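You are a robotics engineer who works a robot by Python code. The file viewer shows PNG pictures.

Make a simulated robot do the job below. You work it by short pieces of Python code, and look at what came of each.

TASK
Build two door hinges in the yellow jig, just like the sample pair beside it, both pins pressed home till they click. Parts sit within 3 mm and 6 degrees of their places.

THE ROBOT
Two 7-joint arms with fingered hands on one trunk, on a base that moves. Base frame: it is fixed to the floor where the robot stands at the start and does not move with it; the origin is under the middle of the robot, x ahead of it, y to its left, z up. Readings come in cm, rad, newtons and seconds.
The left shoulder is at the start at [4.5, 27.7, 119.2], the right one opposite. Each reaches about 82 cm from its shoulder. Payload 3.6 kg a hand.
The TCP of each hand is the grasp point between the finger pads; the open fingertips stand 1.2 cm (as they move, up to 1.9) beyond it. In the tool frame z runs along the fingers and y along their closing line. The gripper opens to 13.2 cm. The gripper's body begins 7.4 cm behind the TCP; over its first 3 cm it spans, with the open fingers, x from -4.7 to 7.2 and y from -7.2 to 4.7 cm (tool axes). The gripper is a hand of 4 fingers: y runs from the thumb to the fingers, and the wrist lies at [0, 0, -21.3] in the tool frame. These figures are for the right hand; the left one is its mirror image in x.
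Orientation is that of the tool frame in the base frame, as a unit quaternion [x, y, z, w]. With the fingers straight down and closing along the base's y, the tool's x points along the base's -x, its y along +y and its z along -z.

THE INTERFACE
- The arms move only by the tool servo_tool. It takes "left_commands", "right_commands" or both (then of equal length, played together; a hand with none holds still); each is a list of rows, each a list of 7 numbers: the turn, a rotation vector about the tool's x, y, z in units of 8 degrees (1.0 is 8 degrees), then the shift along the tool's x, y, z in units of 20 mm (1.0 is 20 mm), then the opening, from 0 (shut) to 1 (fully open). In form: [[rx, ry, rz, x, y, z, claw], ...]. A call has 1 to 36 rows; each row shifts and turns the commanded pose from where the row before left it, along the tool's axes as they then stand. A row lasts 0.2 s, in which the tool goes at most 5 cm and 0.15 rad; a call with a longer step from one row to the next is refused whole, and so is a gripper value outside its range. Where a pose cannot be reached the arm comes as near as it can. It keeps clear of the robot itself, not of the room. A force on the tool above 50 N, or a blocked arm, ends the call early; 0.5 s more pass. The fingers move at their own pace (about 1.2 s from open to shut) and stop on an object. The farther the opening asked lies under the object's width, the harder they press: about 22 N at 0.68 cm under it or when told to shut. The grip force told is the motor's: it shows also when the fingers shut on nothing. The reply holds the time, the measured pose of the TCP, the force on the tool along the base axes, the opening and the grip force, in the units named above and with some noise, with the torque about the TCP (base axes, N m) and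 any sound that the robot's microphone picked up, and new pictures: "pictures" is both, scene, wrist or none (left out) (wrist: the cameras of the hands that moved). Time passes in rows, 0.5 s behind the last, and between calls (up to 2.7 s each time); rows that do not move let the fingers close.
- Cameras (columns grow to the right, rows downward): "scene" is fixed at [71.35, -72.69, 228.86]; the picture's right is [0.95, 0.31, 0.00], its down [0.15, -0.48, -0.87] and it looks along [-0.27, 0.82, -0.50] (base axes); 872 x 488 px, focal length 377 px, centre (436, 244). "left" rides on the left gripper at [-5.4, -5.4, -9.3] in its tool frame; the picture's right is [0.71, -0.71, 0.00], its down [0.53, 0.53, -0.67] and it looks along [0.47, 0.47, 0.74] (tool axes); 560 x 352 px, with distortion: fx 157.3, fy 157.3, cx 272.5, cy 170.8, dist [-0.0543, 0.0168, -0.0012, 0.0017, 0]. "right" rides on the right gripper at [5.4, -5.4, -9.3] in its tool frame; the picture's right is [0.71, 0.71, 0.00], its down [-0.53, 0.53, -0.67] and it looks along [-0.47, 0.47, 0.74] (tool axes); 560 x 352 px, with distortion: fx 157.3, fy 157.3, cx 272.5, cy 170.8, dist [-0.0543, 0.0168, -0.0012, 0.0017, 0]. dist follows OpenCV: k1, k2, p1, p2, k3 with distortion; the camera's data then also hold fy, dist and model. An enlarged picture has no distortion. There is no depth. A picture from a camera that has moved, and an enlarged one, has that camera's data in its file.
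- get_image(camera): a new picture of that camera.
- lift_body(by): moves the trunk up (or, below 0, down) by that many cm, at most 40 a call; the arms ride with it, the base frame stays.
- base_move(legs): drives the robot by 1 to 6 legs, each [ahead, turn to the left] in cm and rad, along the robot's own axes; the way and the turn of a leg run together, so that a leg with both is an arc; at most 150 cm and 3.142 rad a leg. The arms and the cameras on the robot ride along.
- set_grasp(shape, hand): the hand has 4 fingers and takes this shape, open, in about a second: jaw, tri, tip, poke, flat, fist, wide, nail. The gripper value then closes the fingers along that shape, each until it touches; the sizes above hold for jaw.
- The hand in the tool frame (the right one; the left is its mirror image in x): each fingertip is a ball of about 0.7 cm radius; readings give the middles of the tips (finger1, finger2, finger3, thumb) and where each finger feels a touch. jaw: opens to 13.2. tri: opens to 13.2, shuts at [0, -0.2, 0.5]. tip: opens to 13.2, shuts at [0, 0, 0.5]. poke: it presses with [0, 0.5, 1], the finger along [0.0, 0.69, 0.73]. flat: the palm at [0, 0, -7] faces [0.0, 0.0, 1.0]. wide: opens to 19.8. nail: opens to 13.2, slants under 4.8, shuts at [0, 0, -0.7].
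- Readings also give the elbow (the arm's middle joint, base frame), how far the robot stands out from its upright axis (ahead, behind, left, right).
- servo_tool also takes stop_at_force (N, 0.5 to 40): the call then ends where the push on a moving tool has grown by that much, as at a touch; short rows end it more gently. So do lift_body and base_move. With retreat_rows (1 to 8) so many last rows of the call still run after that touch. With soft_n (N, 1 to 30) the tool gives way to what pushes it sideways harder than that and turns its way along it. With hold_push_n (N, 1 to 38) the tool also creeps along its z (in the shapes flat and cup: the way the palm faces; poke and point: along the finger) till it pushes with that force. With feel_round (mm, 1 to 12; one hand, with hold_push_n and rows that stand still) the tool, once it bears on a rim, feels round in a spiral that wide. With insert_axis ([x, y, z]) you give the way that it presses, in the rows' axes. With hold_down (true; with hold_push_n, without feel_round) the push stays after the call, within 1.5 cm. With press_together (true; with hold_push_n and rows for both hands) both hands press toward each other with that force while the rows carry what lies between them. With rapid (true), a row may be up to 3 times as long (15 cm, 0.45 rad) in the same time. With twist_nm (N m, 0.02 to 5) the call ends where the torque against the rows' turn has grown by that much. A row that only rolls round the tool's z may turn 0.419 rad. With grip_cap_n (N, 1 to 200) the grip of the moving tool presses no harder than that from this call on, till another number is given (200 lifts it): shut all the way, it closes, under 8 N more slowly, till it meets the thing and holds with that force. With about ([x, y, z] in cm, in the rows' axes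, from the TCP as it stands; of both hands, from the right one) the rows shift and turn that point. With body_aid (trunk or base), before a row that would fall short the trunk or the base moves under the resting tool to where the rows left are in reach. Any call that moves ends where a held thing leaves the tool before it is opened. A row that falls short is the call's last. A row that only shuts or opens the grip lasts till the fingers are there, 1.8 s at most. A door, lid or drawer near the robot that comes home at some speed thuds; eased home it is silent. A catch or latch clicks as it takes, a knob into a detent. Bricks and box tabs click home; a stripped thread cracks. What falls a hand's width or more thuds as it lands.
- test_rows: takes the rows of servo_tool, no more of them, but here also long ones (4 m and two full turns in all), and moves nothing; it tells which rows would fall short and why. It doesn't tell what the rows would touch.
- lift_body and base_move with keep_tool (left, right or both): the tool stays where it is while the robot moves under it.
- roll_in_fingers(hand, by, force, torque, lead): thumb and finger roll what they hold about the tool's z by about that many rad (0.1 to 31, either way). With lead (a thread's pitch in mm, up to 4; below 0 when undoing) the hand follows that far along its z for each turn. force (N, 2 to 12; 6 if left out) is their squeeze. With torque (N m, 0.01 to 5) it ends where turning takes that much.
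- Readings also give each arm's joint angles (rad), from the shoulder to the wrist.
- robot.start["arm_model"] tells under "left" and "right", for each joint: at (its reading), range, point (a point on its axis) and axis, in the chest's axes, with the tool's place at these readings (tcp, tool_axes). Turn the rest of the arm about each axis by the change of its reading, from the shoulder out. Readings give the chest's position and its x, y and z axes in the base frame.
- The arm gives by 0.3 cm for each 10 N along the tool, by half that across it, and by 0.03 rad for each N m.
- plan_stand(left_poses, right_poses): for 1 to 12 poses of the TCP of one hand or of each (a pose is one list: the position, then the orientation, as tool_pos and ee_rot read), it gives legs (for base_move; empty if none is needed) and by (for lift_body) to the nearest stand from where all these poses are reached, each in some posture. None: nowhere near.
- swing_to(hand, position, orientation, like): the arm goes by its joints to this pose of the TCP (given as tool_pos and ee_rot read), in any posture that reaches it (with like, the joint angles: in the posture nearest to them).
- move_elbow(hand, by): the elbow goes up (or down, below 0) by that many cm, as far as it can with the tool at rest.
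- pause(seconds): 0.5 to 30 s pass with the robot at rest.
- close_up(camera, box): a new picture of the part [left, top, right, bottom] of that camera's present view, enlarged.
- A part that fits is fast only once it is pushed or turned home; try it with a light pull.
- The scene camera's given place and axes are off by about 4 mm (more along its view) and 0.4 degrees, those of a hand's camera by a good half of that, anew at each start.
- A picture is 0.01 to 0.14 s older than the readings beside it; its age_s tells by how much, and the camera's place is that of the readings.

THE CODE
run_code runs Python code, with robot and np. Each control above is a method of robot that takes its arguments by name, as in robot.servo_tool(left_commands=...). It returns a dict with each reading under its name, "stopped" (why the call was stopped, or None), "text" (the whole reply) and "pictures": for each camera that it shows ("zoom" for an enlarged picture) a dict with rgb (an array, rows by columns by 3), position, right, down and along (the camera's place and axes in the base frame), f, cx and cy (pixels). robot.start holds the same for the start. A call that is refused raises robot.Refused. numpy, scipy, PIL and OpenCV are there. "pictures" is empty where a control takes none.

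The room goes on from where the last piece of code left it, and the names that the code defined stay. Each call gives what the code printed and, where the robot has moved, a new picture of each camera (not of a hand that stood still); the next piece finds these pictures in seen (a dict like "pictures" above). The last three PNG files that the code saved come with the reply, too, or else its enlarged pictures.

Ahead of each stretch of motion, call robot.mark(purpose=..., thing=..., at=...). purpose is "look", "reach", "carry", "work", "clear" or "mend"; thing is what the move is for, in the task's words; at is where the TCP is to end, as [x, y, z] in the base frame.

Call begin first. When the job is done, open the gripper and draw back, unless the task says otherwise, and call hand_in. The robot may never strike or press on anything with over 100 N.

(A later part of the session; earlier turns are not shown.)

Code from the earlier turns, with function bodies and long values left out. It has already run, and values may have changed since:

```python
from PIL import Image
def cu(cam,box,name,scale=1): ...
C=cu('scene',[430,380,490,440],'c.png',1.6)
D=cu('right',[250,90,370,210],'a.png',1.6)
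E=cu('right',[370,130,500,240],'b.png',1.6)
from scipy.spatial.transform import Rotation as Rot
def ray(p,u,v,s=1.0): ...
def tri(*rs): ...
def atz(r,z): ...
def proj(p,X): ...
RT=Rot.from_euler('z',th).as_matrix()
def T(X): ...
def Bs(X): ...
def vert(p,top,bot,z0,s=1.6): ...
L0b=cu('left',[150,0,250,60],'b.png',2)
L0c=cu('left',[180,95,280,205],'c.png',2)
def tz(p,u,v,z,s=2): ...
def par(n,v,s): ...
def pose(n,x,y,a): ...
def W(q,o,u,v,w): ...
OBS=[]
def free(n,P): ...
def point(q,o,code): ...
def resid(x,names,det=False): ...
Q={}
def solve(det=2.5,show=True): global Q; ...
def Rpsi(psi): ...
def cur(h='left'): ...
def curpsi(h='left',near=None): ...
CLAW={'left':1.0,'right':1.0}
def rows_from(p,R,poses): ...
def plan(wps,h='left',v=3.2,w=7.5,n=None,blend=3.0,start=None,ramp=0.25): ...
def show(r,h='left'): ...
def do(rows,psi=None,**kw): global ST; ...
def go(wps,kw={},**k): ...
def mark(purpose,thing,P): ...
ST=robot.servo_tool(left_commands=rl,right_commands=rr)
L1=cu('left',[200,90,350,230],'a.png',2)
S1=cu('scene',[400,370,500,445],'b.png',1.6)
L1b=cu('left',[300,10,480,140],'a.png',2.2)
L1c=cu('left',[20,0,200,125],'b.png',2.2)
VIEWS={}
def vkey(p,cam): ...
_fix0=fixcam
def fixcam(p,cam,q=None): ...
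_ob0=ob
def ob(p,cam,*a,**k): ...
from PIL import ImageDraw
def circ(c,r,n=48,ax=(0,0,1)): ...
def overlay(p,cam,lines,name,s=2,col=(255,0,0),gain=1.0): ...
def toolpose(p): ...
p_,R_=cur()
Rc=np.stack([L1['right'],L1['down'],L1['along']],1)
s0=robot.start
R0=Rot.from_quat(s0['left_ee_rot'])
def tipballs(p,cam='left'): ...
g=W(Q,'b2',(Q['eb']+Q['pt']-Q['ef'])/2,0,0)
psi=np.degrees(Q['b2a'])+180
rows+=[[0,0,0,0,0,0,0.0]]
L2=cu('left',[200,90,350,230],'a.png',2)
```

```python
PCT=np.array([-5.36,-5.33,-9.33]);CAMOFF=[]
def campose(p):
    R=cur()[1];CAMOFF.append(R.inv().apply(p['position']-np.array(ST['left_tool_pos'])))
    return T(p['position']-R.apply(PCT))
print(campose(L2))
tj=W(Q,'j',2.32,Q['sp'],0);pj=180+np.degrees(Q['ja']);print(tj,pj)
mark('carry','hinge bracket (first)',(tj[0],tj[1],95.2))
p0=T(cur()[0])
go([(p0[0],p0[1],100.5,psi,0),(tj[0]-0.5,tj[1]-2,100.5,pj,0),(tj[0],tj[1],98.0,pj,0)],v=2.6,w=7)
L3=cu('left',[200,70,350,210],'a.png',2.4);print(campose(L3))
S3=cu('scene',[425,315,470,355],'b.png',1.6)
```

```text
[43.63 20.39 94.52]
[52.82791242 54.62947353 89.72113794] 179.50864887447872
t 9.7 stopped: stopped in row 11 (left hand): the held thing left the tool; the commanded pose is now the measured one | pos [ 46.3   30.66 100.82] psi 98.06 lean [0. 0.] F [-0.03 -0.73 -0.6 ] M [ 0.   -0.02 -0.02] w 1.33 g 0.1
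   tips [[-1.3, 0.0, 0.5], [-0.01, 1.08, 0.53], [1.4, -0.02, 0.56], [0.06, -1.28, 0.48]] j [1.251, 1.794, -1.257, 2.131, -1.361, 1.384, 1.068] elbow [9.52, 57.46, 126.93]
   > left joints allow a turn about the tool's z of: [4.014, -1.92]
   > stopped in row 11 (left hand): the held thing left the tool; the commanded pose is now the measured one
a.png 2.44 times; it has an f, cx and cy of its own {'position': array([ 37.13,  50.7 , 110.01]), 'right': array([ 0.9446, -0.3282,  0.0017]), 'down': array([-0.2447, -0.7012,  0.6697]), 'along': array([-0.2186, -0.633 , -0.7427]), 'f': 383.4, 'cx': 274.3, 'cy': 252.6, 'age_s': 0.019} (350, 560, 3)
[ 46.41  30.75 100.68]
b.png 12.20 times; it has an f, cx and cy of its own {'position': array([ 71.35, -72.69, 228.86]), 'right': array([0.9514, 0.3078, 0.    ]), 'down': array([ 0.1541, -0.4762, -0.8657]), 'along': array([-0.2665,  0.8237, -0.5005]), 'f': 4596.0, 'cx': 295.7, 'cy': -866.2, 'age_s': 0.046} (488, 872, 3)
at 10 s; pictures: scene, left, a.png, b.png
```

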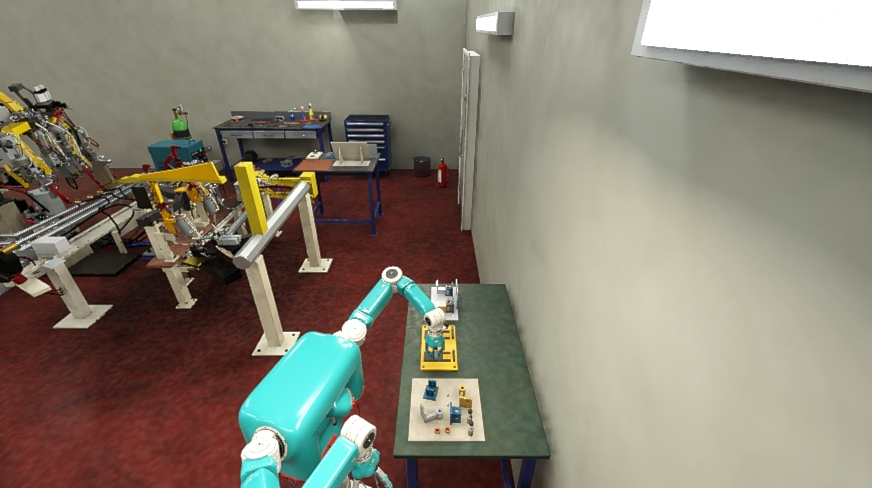

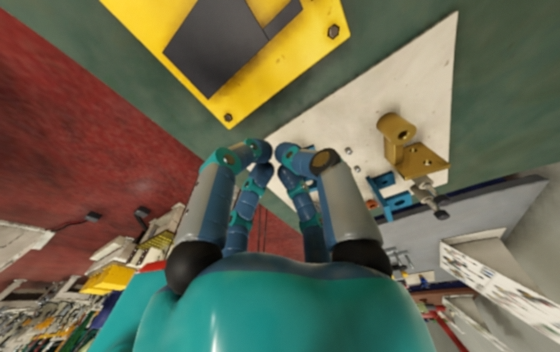

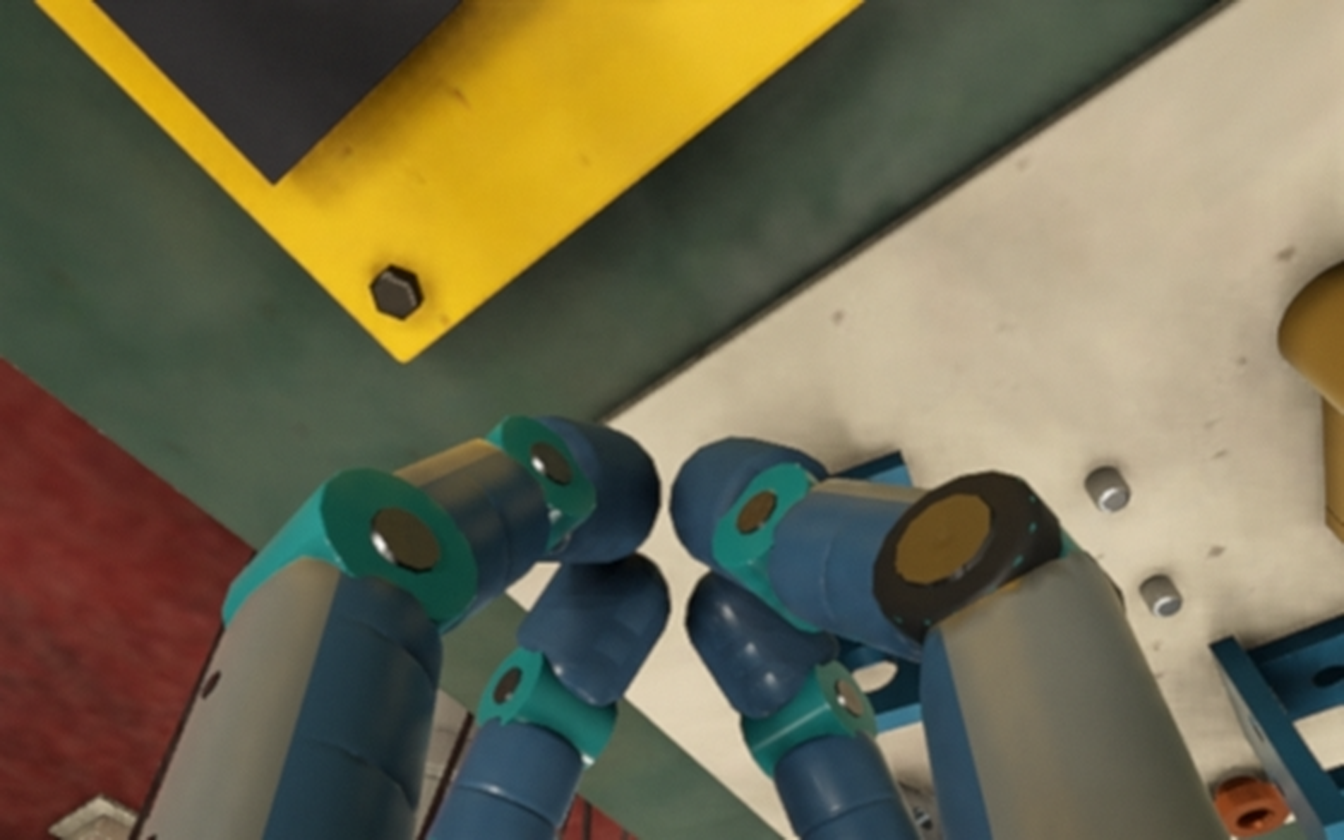

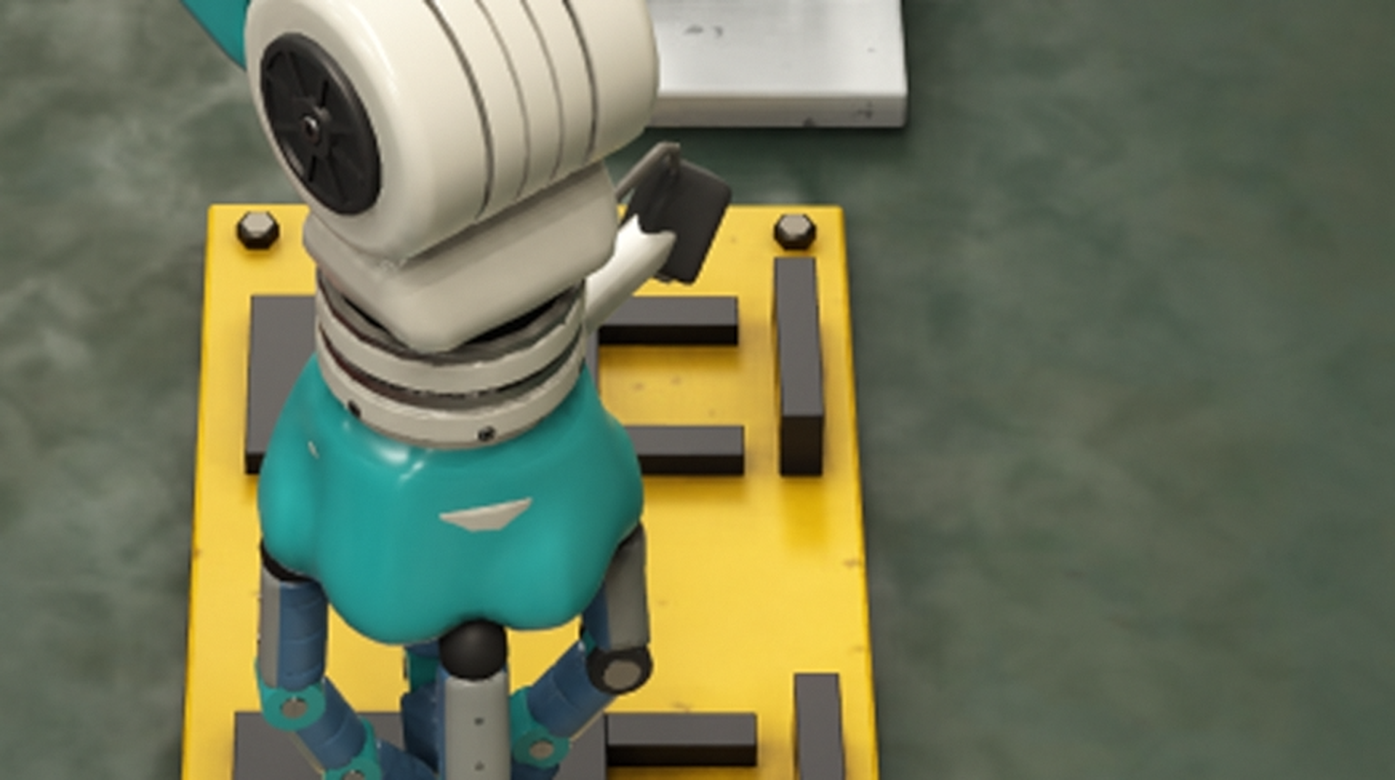

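```python
print(ST['text'])
S4=cu('scene',[400,370,500,445],'a.png',1.6)
S4b=cu('scene',[415,375,450,405],'b.png',1.6)
L4=cu('left',[340,90,470,230],'c.png',2.2)
```

```text
clock: 9.7
left_tool_pos: [34.62, 43.42, 100.82]
left_ee_rot: [0.848, -0.53, 0.0, 0.0]
left_ft_force: [0.2, -0.7, -0.6]
left_torque: [0.01, -0.02, -0.02]
left_gripper_width: 1.33
left_grasp_force: 0.1
left_shape: jaw
left_fingertips: [[-1.3, 0.0, 0.5], [-0.01, 1.08, 0.53], [1.4, -0.02, 0.56], [0.06, -1.28, 0.48]]
left_joint angles: [1.251, 1.794, -1.257, 2.131, -1.361, 1.384, 1.068]
left_elbow: [9.52, 57.46, 126.93]
right_tool_pos: [34.98, -21.86, 116.69]
right_ee_rot: [0.0, 1.0, 0.001, -0.001]
right_ft_force: [1.3, -1.1, -0.1]
right_torque: [-0.01, 0.04, 0.0]
right_gripper_width: 13.16
right_grasp_force: 0.1
right_shape: jaw
right_fingertips: [[7.18, 0.01, 0.52], [0.03, 7.16, 0.51], [-7.2, 0.0, 0.54], [0.01, -7.28, 0.52]]
right_joint angles: [1.709, 1.201, -1.014, 2.053, 2.065, -1.806, -0.248]
right_elbow: [25.72, -48.32, 130.44]
left joints allow a turn about the tool's z of: [4.014, -1.92]
trunk travel left (down, up): [-44.9, 22.6]
robot x, y, heading: [-0.12, 0.27, 0.004]
stands out: [43.0, 25.0, 65.0, 54.7]
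chest position: [0.59, -0.07, 117.18]
chest axes: [[0.9998, -0.0001, -0.0222], [0.0001, 1.0, 0.0004], [0.0222, -0.0004, 0.9998]]
stopped in row 11 (left hand): the held thing left the tool; the commanded pose is now the measured one
a.png 6.51 times; it has an f, cx and cy of its own {'position': array([ 71.35, -72.69, 228.86]), 'right': array([0.9514, 0.3078, 0.    ]), 'down': array([ 0.1541, -0.4762, -0.8657]), 'along': array([-0.2665,  0.8237, -0.5005]), 'f': 2451.2, 'cx': 344.9, 'cy': -819.8, 'age_s': 0.046} (488, 872, 3)
b.png 16.00 times; it has an f, cx and cy of its own {'position': array([ 71.35, -72.69, 228.86]), 'right': array([0.9514, 0.3078, 0.    ]), 'down': array([ 0.1541, -0.4762, -0.8657]), 'along': array([-0.2665,  0.8237, -0.5005]), 'f': 6027.5, 'cx': 492.0, 'cy': -2092.0, 'age_s': 0.046} (488, 872, 3)
c.png 2.41 times; it has an f, cx and cy of its own {'position': array([ 37.13,  50.7 , 110.01]), 'right': array([ 0.9446, -0.3282,  0.0017]), 'down': array([-0.2447, -0.7012,  0.6697]), 'along': array([-0.2186, -0.633 , -0.7427]), 'f': 378.4, 'cx': -48.7, 'cy': 200.7, 'age_s': 0.019} (350, 560, 3)
at 10 s; pictures: a.png, b.png, c.png
```

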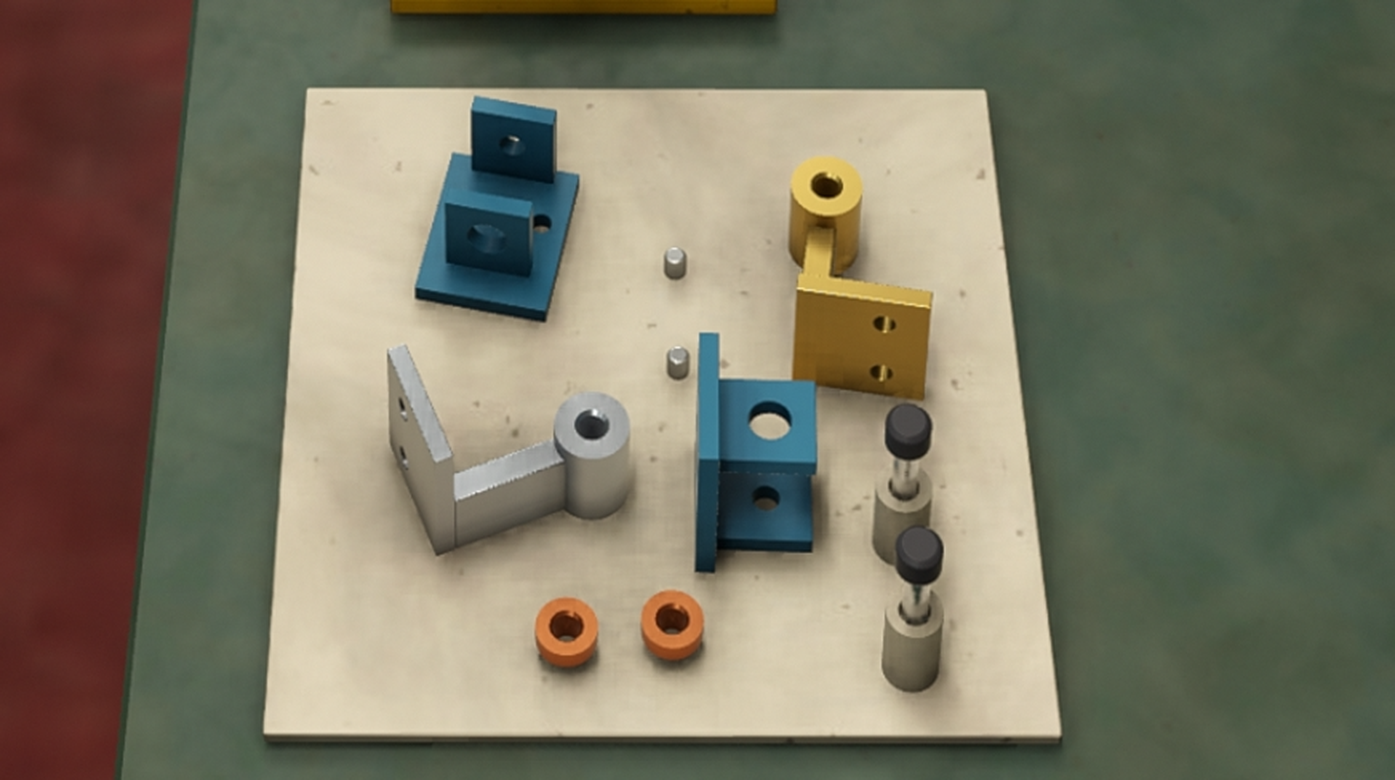

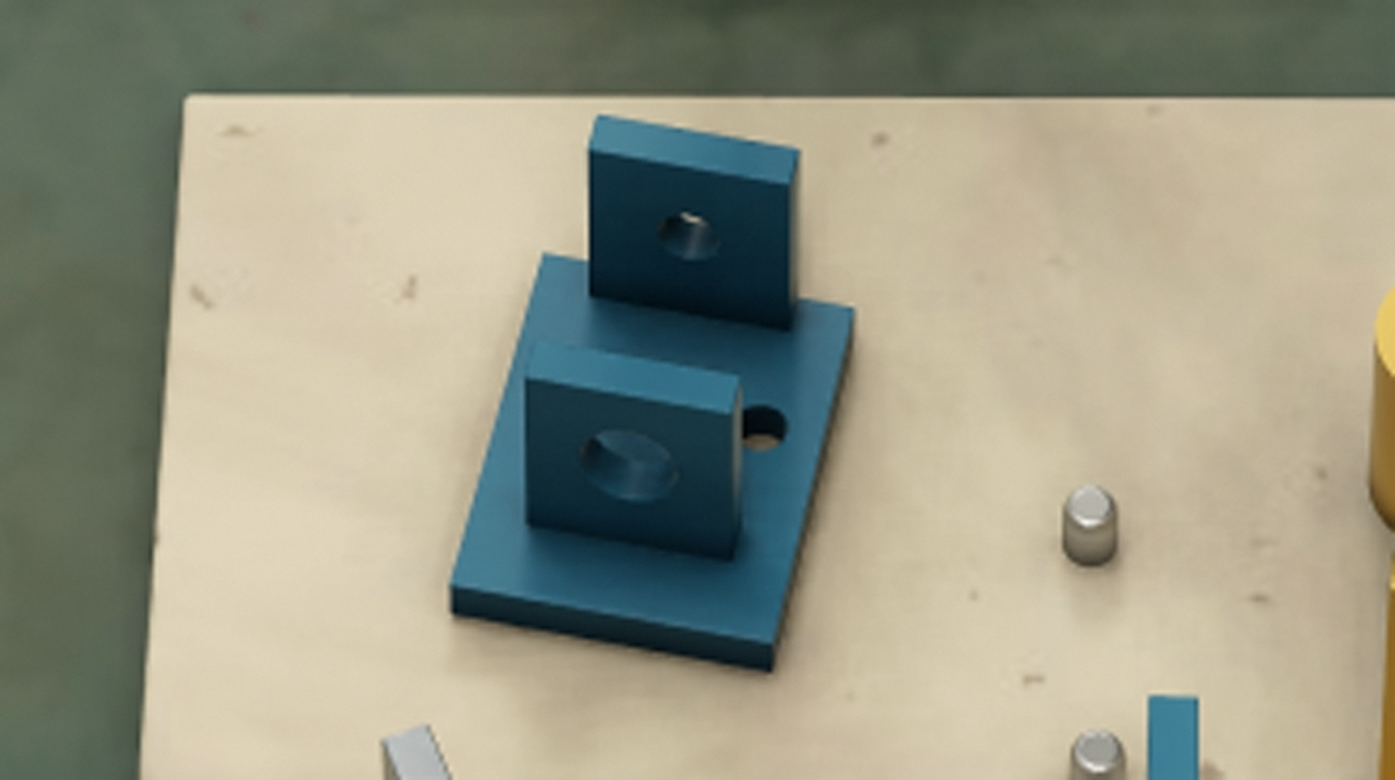

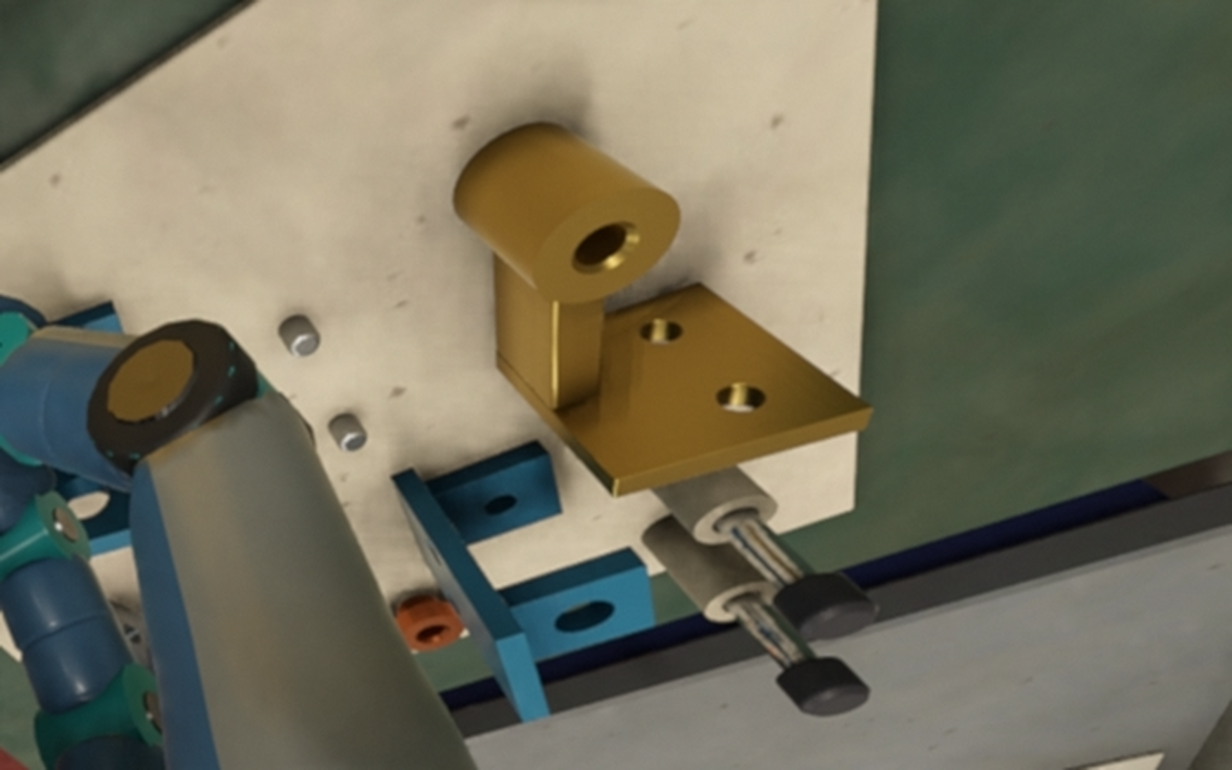

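```python
ob(L2,'left',2,'b2',[('-ef,ew,eh',541,207),('-ef,ew,eh-et',541,181),('-ef,-ew,eh',377,356),('0,0,eh',540,354),('eb,pw,ph',796,392),('eb+pt,pw,ph',820,416),('eb+pt,-pw,ph',541,584),('eb,-pw,ph',510,563),('-ef,ew,0',541,65),('eb,pw,0',709,166)])
ob(L3,'left',2.4,'j',[('-padl,-padw,padh',275,184)])
ob(L3,'left',2.4,None,[('bolt',397,296),('k1',1112,497),('k2',1166,603)])
ob(L4,'left',2.2,'g',[('0,0,lbh',607,246),('-lx,-lpw,0',700,283),('-lx,-lpw,lph',873,408),('-lx-lpt,-lpw,lph',866,428),('-lx-lpt,lat,lph',619,495),('-lx,lat,lph',613,478)])
ob(L4,'left',2.2,'b1',[('eb+pt,-pw,0',392,477),('eb,-pw,0',412,469),('-ef,-ew,0',539,442),('0,0,et',501,504),('0,0,eh',585,616),('eb+pt,-pw,ph',495,642),('eb,-pw,ph',525,633),('-ef,-ew,eh',643,565)])
ob(L4,'left',2.2,None,[('k1',305,345),('k2',352,441)])
ob(S3,'scene',1.6,'j',[('-padl,sp+padw,padh',251,296),('-padl,sp-padw,padh',245,454),('-padl,padw,padh',235,713),('raill,sp+padw,padh',737,297),('raill,sp-padw,padh',743,455),('raill,sp-padw,0',742,474),('raill,sp-railin,padh',743,426),('raill,sp+railin,padh',739,325),('stopx,sp-stopw,0',780,474),('stopx+stopt,sp-stopw,0',821,474),('stopx,sp-stopw,stoph',782,415),('stopx+stopt,sp-stopw,stoph',823,415),('stopx,sp+stopw,stoph',774,258),('stopx+stopt,sp+stopw,stoph',815,258)])
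solve()
S5=cu('scene',[420,340,452,368],'a.png',1.6)
overlay(S5,'scene',tipballs(S5,'scene'),'a.png',1.6,gain=1.4)
L5=cu('left',[235,125,315,205],'b.png',2.4)
overlay(L5,'left',tipballs(L5),'b.png',2.4,gain=1.6)
overlay(L2,'left',[],'c.png',2.4,gain=1.9)
```

```text
left b2 eb,ew,eh [2.1 2.3]
scenet0=0.209(0.340) scener0=-0.001(0.002) scenet1=0.063(0.347) scener1=0.008(0.002) scenet2=0.916(0.541) scener2=0.002(0.002) leftt0=-0.176(0.063) leftr0=-0.000(0.002) leftt1=-0.074(0.134) leftr1=0.002(0.002) leftt2=-0.026(0.136) leftr2=0.001(0.002) rightt0=0.107(0.146) rightr0=-0.001(0.003) rightt1=0.139(0.165) rightr1=-0.001(0.003) rightt2=0.026(0.174) rightr2=-0.002(0.003) ef=1.730(0.021) eb=2.031(0.020) pt=0.746(0.014) ew=1.758(0.015) pw=2.758(0.013) ph=6.859(0.037) eh=5.445(0.039) et=0.716(0.036) padh=0.672(0.039) padl=9.278(0.051) padw=2.949(0.021) railin=1.861(0.036) raill=3.714(0.041) stopx=4.693(0.045) stopt=1.071(0.034) stoph=2.069(0.047) stopw=2.922(0.029) sp=14.911(0.067) lbr=1.400(0.600) lbh=3.706(0.048) lah=2.981(0.094) lat=0.542(0.058) lx=6.024(0.044) lpt=0.711(0.034) lph=5.653(0.039) lpw=4.776(0.065) zt=89.073(0.208) zj=89.817(0.214) jx=50.327(0.075) jy=39.598(0.083) ja=-0.009(0.003) b1x=55.188(0.079) b1y=7.049(0.086) b1a=3.099(0.005) b2x=43.903(0.051) b2y=20.757(0.052) b2a=-2.102(0.004) gx=58.285(0.079) gy=19.382(0.071) ga=1.398(0.009) sx=48.378(0.070) sy=8.181(0.086) sa=0.381(0.009) u1_x=47.288(0.084) u1_y=1.247(0.111) u1_z=90.442(0.215) u2_x=51.301(0.085) u2_y=1.513(0.113) u2_z=90.450(0.214) p1_x=60.286(0.143) p1_y=0.504(0.225) p1_z=96.084(0.342) p2_x=60.329(0.143) p2_y=5.724(0.250) p2_z=95.995(0.365) v0_0=0.001(0.059) v0_1=0.012(0.059) v0_2=0.005(0.059) v1_0=0.030(0.058) v1_1=-0.023(0.057) v1_2=0.048(0.053) v2_0=-0.059(0.037) v2_1=-0.008(0.037) v2_2=-0.019(0.039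) k1_x=52.002(0.064) k1_y=18.217(0.065) k1_z=89.926(0.213) k2_x=51.940(0.069) k2_y=13.471(0.085) k2_z=89.939(0.215) c1_x=36.210(0.088) c1_y=27.691(0.091) c1_z=88.980(0.249) bolt_x=41.106(0.068) bolt_y=33.591(0.069) bolt_z=90.187(0.220) v3_0=-0.002(0.040) v3_1=0.005(0.039) v3_2=-0.052(0.048) v4_0=0.024(0.049) v4_1=0.010(0.051) v4_2=0.020(0.043)
a.png 16.00 times; it has an f, cx and cy of its own {'position': array([ 71.35, -72.69, 228.86]), 'right': array([0.9514, 0.3078, 0.    ]), 'down': array([ 0.1541, -0.4762, -0.8657]), 'along': array([-0.2665,  0.8237, -0.5005]), 'f': 6027.5, 'cx': 436.0, 'cy': -1516.0, 'age_s': 0.046} (488, 872, 3)
b.png 4.34 times; it has an f, cx and cy of its own {'position': array([ 37.13,  50.7 , 110.01]), 'right': array([ 0.9446, -0.3282,  0.0017]), 'down': array([-0.2447, -0.7012,  0.6697]), 'along': array([-0.2186, -0.633 , -0.7427]), 'f': 683.0, 'cx': 269.2, 'cy': 200.1, 'age_s': 0.019} (350, 560, 3)
at 10 s; pictures: a.png, b.png, c.png
```

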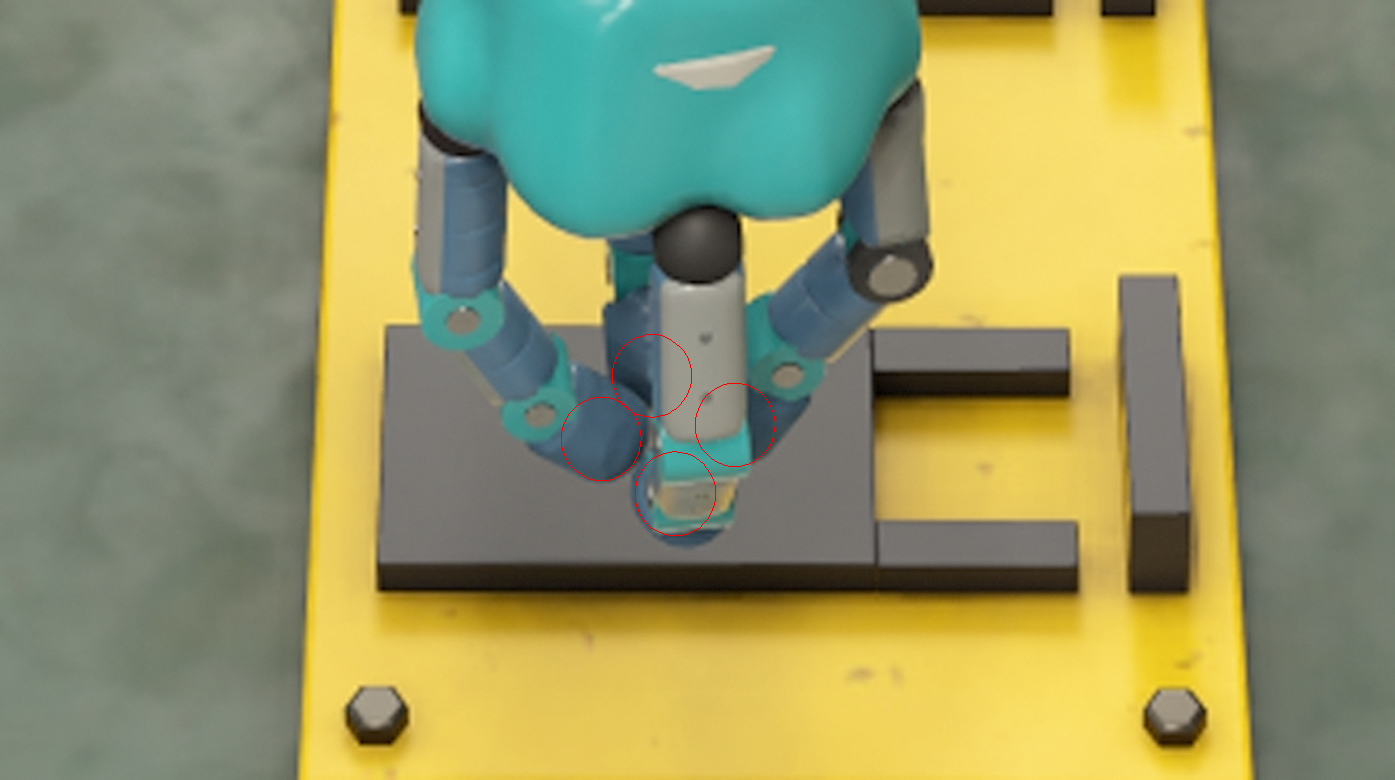

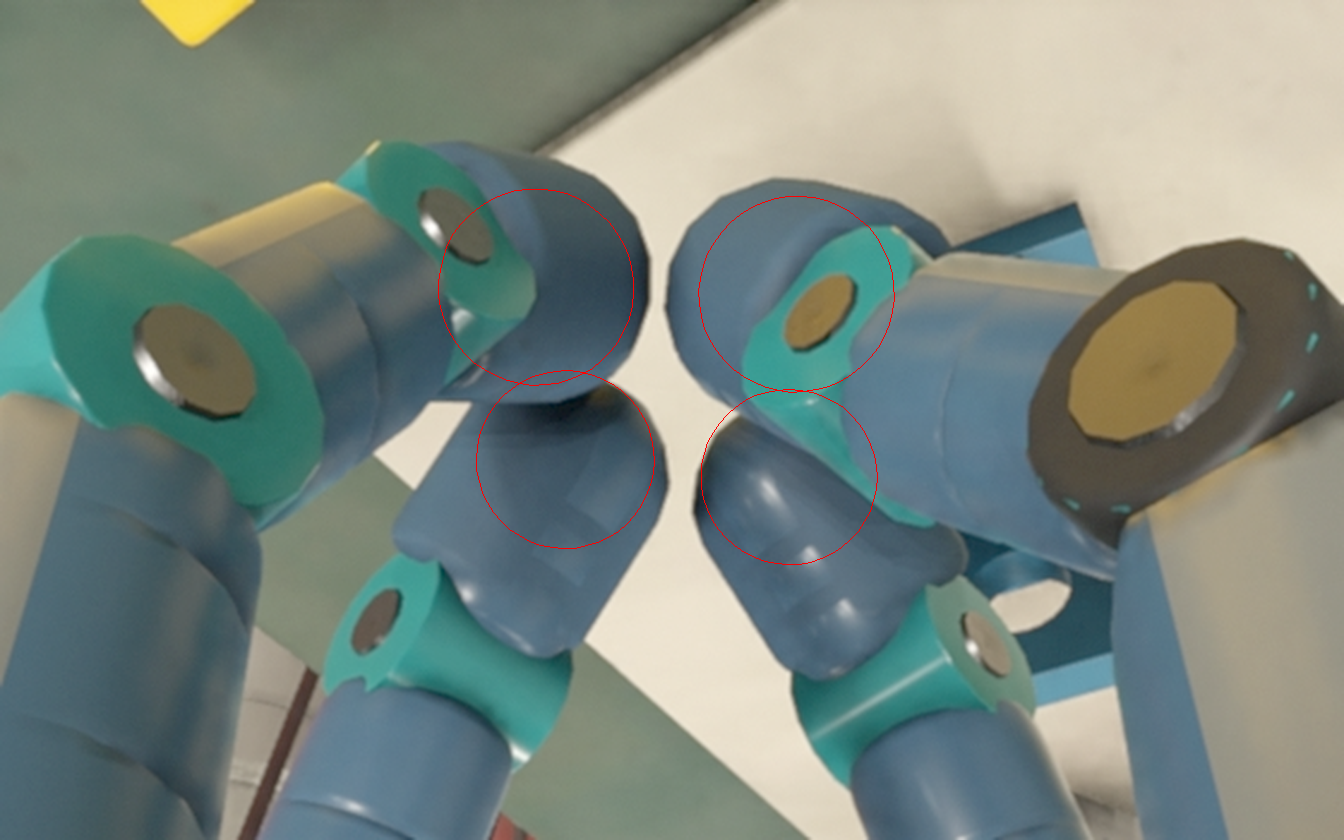

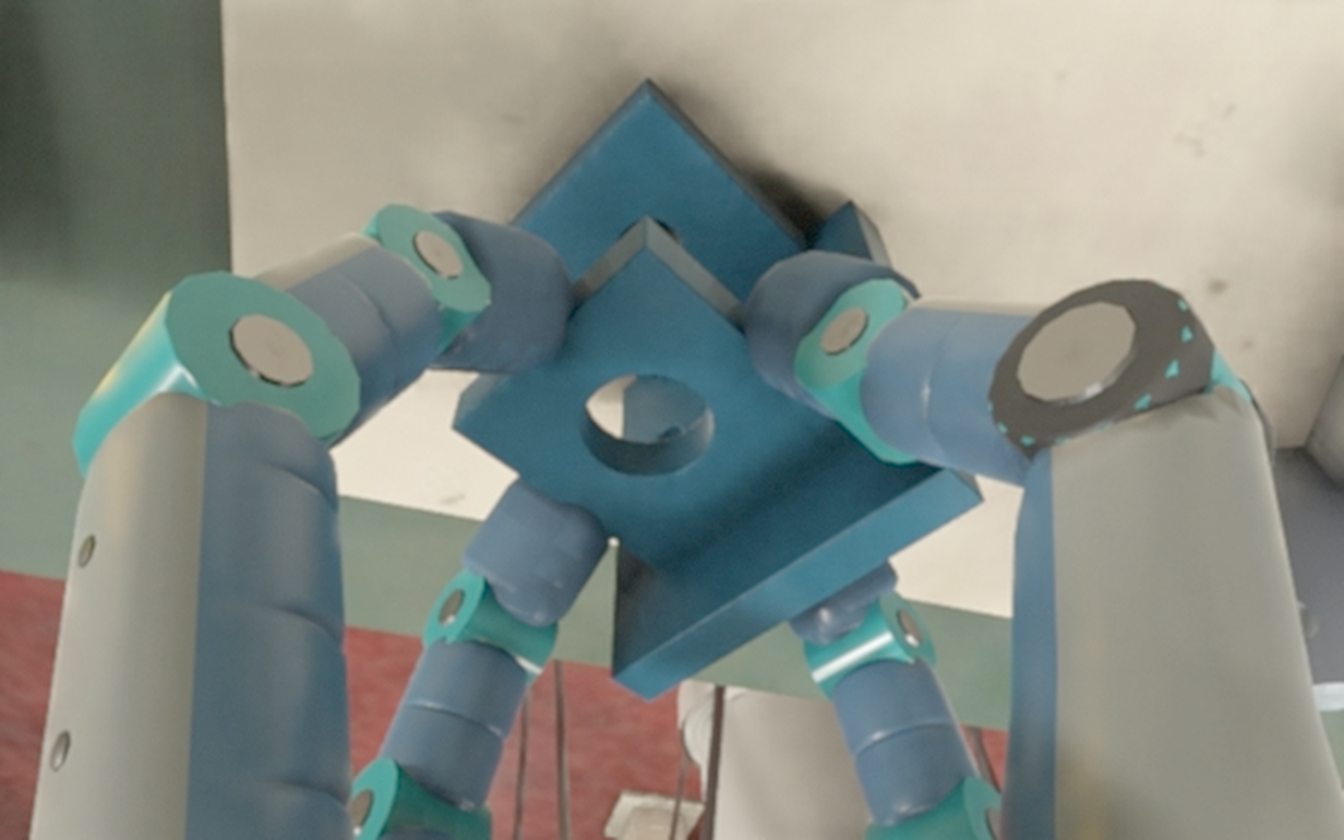

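```python
def solveq(keys,det=2.5):
    solve(det,show=False);print(' '.join(f'{k}={v:.3f}' for k,v in Q.items() if any(k.startswith(x) for x in keys)))
g=W(Q,'b1',Q['eb']+Q['pt']/2,0,0);psi=np.degrees(Q['b1a'])-180;print(g,psi)
mark('reach','hinge bracket (upright one)',(g[0],g[1],95.8))
CLAW['left']=0.05
go([(g[0]-1,g[1]+3,101,psi+10,0.5),(g[0],g[1],99.3,psi,0.55)],v=3,w=7)
L6=cu('left',[200,70,350,210],'a.png',2.4);print(campose(L6))
L6b=cu('left',[60,0,260,150],'b.png',2.4)
L6c=cu('left',[300,0,520,150],'c.png',2.4)
```

```text
[52.78615157  7.15159707 89.0725487 ] -2.4413844782592378
t 14.0 stopped: None | pos [52.79  7.07 99.26] psi -2.53 lean [0. 0.] F [-0.44  0.25  0.2 ] M [-0.01  0.03  0.03] w 7.1 g 0.1
   tips [[-4.32, 0.06, 0.61], [0.08, 4.29, 0.52], [4.29, 0.02, 0.48], [0.03, -4.21, 0.61]] j [1.417, 0.998, -1.234, 1.71, -1.51, 1.557, -0.3] elbow [29.73, 45.74, 120.73]
   > left joints allow a turn about the tool's z of: [2.618, -3.316]
a.png 2.44 times; it has an f, cx and cy of its own {'position': array([ 54.58,  19.18, 108.57]), 'right': array([-0.4964, -0.8681,  0.003 ]), 'down': array([-0.6445,  0.3708,  0.6686]), 'along': array([-0.5815,  0.33  , -0.7436]), 'f': 383.4, 'cx': 274.3, 'cy': 252.6, 'age_s': 0.037} (350, 560, 3)
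[52.71  7.01 99.24]
b.png 2.23 times; it has an f, cx and cy of its own {'position': array([ 54.58,  19.18, 108.57]), 'right': array([-0.4964, -0.8681,  0.003 ]), 'down': array([-0.6445,  0.3708,  0.6686]), 'along': array([-0.5815,  0.33  , -0.7436]), 'f': 350.2, 'cx': 542.3, 'cy': 396.4, 'age_s': 0.037} (350, 560, 3)
c.png 2.23 times; it has an f, cx and cy of its own {'position': array([ 54.58,  19.18, 108.57]), 'right': array([-0.4964, -0.8681,  0.003 ]), 'down': array([-0.6445,  0.3708,  0.6686]), 'along': array([-0.5815,  0.33  , -0.7436]), 'f': 351.2, 'cx': -32.6, 'cy': 396.3, 'age_s': 0.037} (350, 560, 3)
at 14 s; pictures: scene, left, a.png, b.png, c.png
```

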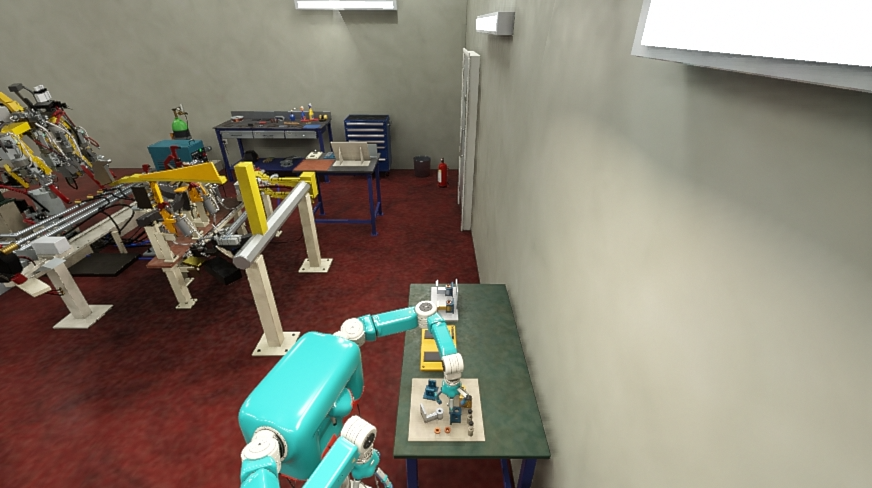

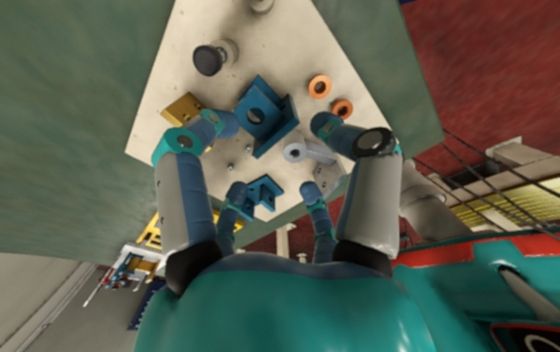

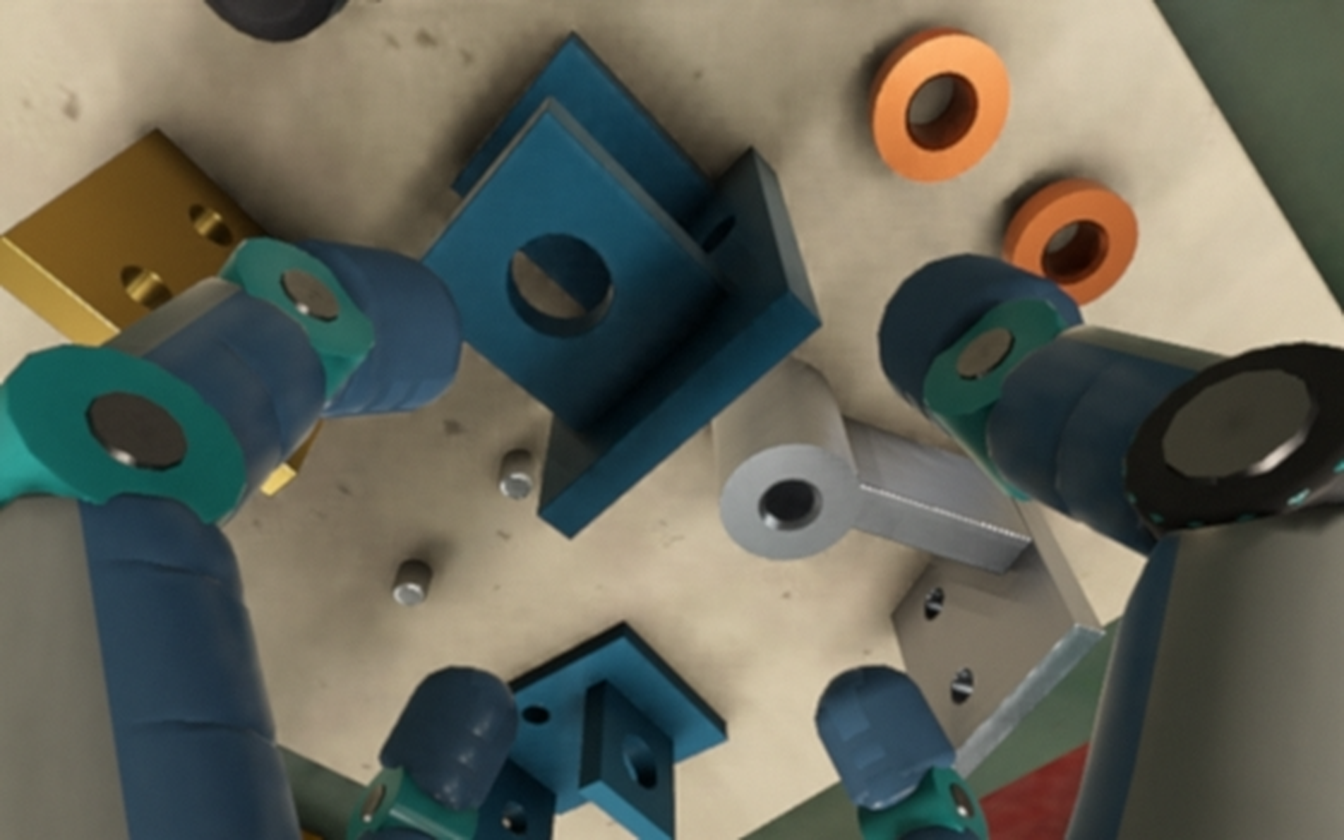

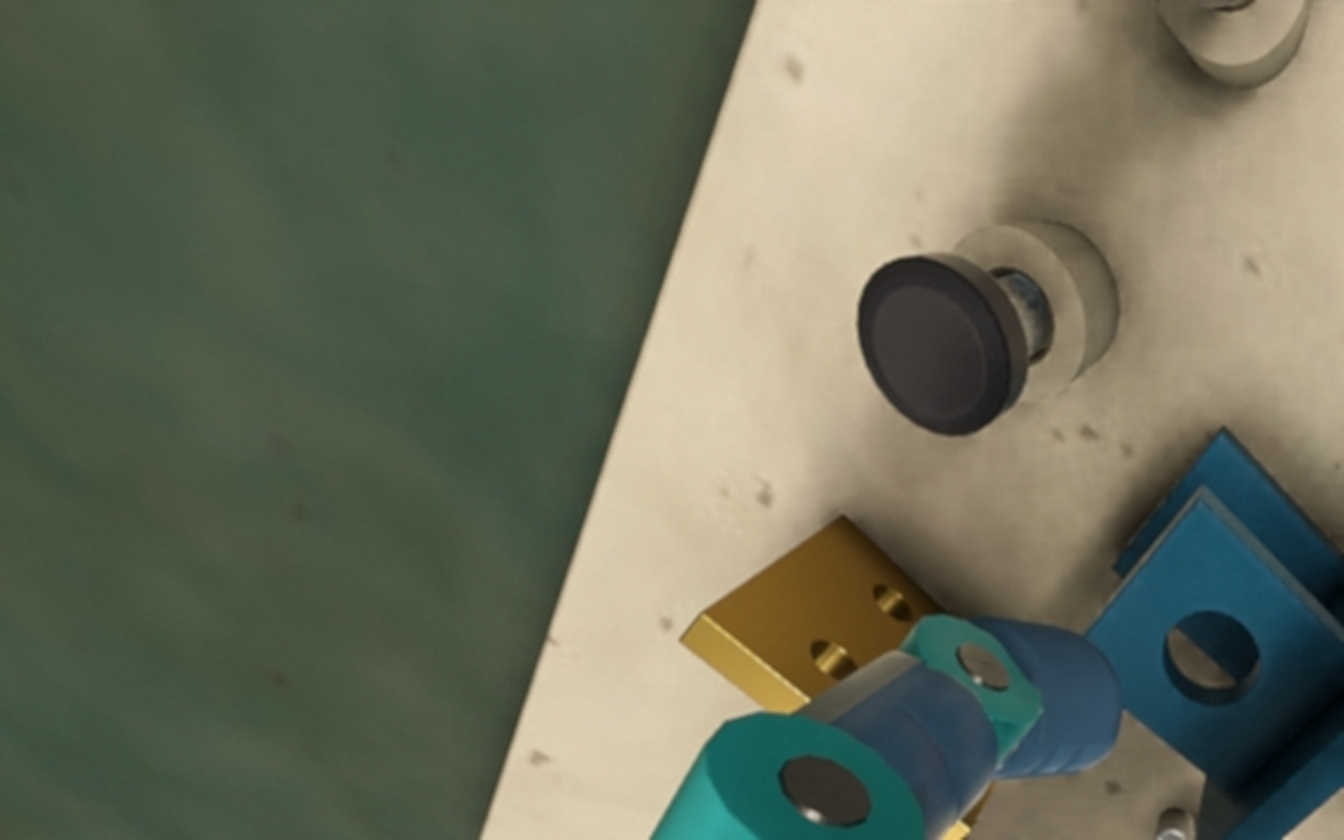

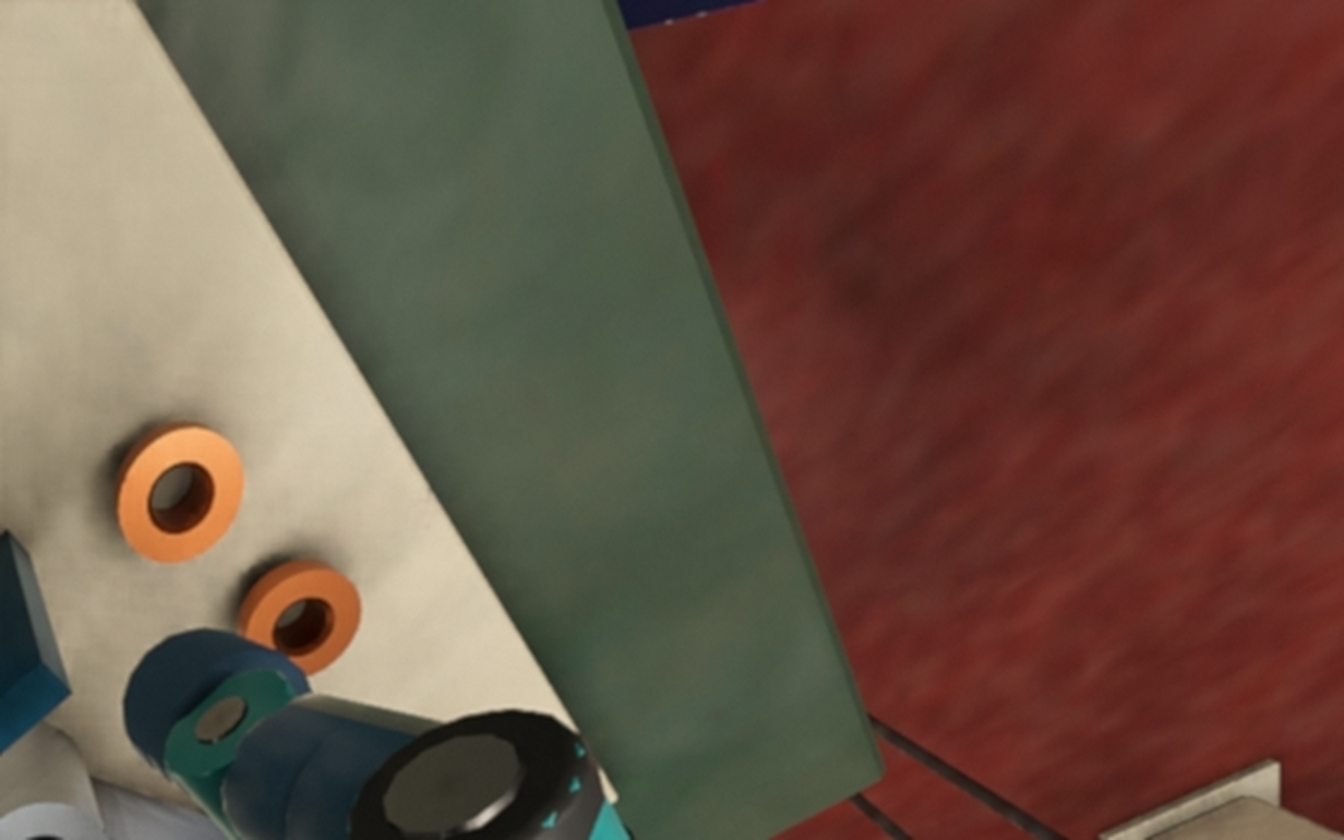

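```python
ob(L6,'left',2.4,'b1',[('-ef,ew,eh',548,109),('-ef,ew,0',574,32),('-ef,-ew,et',452,186),('0,0,eh',560,286),('eb,pw,ph',789,290),('eb+pt,pw,ph',822,325),('eb+pt,-pw,ph',571,540),('eb,-pw,ph',538,513),('eb,pw,0',752,146)])
ob(L6,'left',2.4,'s',[('0,0,lbh',790,503),('-lx,-lat,lah',1031,540),('-lx,lat,lah',1003,572),('-lx,lpw,0',892,616),('-lx,-lat,lph',1076,624),('-lx-lpt,-lat,lph',1103,631)])
ob(L6,'left',2.4,'g',[('-lx-lpt,-lpw,0',157,128)])
ob(L6b,'left',2.4,'g',[('-lx-lpt,-lpw,lph',702,614),('-lx,-lpw,lph',680,639)])
ob(L6,'left',2.4,None,[('u2',941,112),('u1',1075,250),('k2',515,485),('k1',409,592)])
ob(L6b,'left',2.4,None,[('p2',926,351)])
solveq(['left','z','b1','sx','sy','sa','gx','gy','ga','l','u','p','e'])
g=W(Q,'b1',Q['eb']+Q['pt']/2,0,0);psi=np.degrees(Q['b1a'])-180;print(g,psi)
def est(p=None):
    """tool position from the reading and the camera's place, averaged"""
    p=p or robot.get_image(camera='left')['pictures']['left']
    R=cur()[1];a=p['position']-R.apply(PCT);return a*0.7+cur()[0]*0.3
def here(): return (est(),cur()[1],curpsi())
def dn(d,n,c=None): return [[0,0,0,0,0,d/2/n,CLAW['left'] if c is None else c] for _ in range(n)]
rows=plan([(g[0],g[1],96.15,psi,0.46)],v=1.0,start=here())+dn(1.0,10,0.46)
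do(rows,psi,stop_at_force=2.5)
L7=cu('left',[200,90,350,230],'a.png',2.4);print(campose(L7))
```

```text
left b2 eb,ew,eh [2.1 2.3]
leftt0=-0.157 leftr0=-0.000 leftt1=-0.058 leftr1=0.000 leftt2=0.004 leftr2=0.002 ef=1.736 eb=2.036 pt=0.747 ew=1.762 pw=2.763 ph=6.873 eh=5.455 et=0.712 padh=0.673 padl=9.296 padw=2.956 lbr=1.400 lbh=3.713 lah=2.890 lat=0.532 lx=6.028 lpt=0.715 lph=5.675 lpw=4.784 zt=89.006 zj=89.761 b1x=55.143 b1y=6.970 b1a=3.096 gx=58.267 gy=19.324 ga=1.394 sx=48.315 sy=8.113 sa=0.379 u1_x=47.214 u1_y=1.156 u1_z=90.366 u2_x=51.235 u2_y=1.439 u2_z=90.395 p1_x=60.247 p1_y=0.420 p1_z=96.008 p2_x=60.446 p2_y=5.757 p2_z=95.806
[52.73641397  7.07924877 89.00631364] -2.6038849234200825
t 17.9 stopped: stopped in row 15 (left hand): the force on the tool changed by as much as was asked; the commanded pose now lies on the row's line, as far along as the tool got | pos [52.9   7.18 95.45] psi -2.64 lean [ 0.21 -0.15] F [0.03 0.1  3.  ] M [ 0.01 -0.08  0.  ] w 6.04 g 0.0
   tips [[-3.75, 0.05, 0.51], [0.01, 3.73, 0.46], [3.73, 0.03, 0.49], [-0.04, -3.7, 0.43]] j [1.356, 0.977, -1.264, 1.712, -1.574, 1.496, -0.295] elbow [30.24, 45.79, 119.43]
   > left_touch: [[-3.72, 0.04, 1.29], -, -, -]
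   > left joints allow a turn about the tool's z of: [2.618, -3.316]
   > stopped in row 15 (left hand): the force on the tool changed by as much as was asked; the commanded pose now lies on the row's line, as far along as the tool got
a.png 2.45 times; it has an f, cx and cy of its own {'position': array([ 54.54,  19.33, 104.8 ]), 'right': array([-4.933e-01, -8.698e-01, -7.000e-04]), 'down': array([-0.6481,  0.367 ,  0.6673]), 'along': array([-0.5802,  0.3297, -0.7448]), 'f': 384.7, 'cx': 274.3, 'cy': 201.9, 'age_s': 0.018} (350, 560, 3)
[52.77  7.15 95.44]
at 18 s; pictures: scene, left, a.png
```

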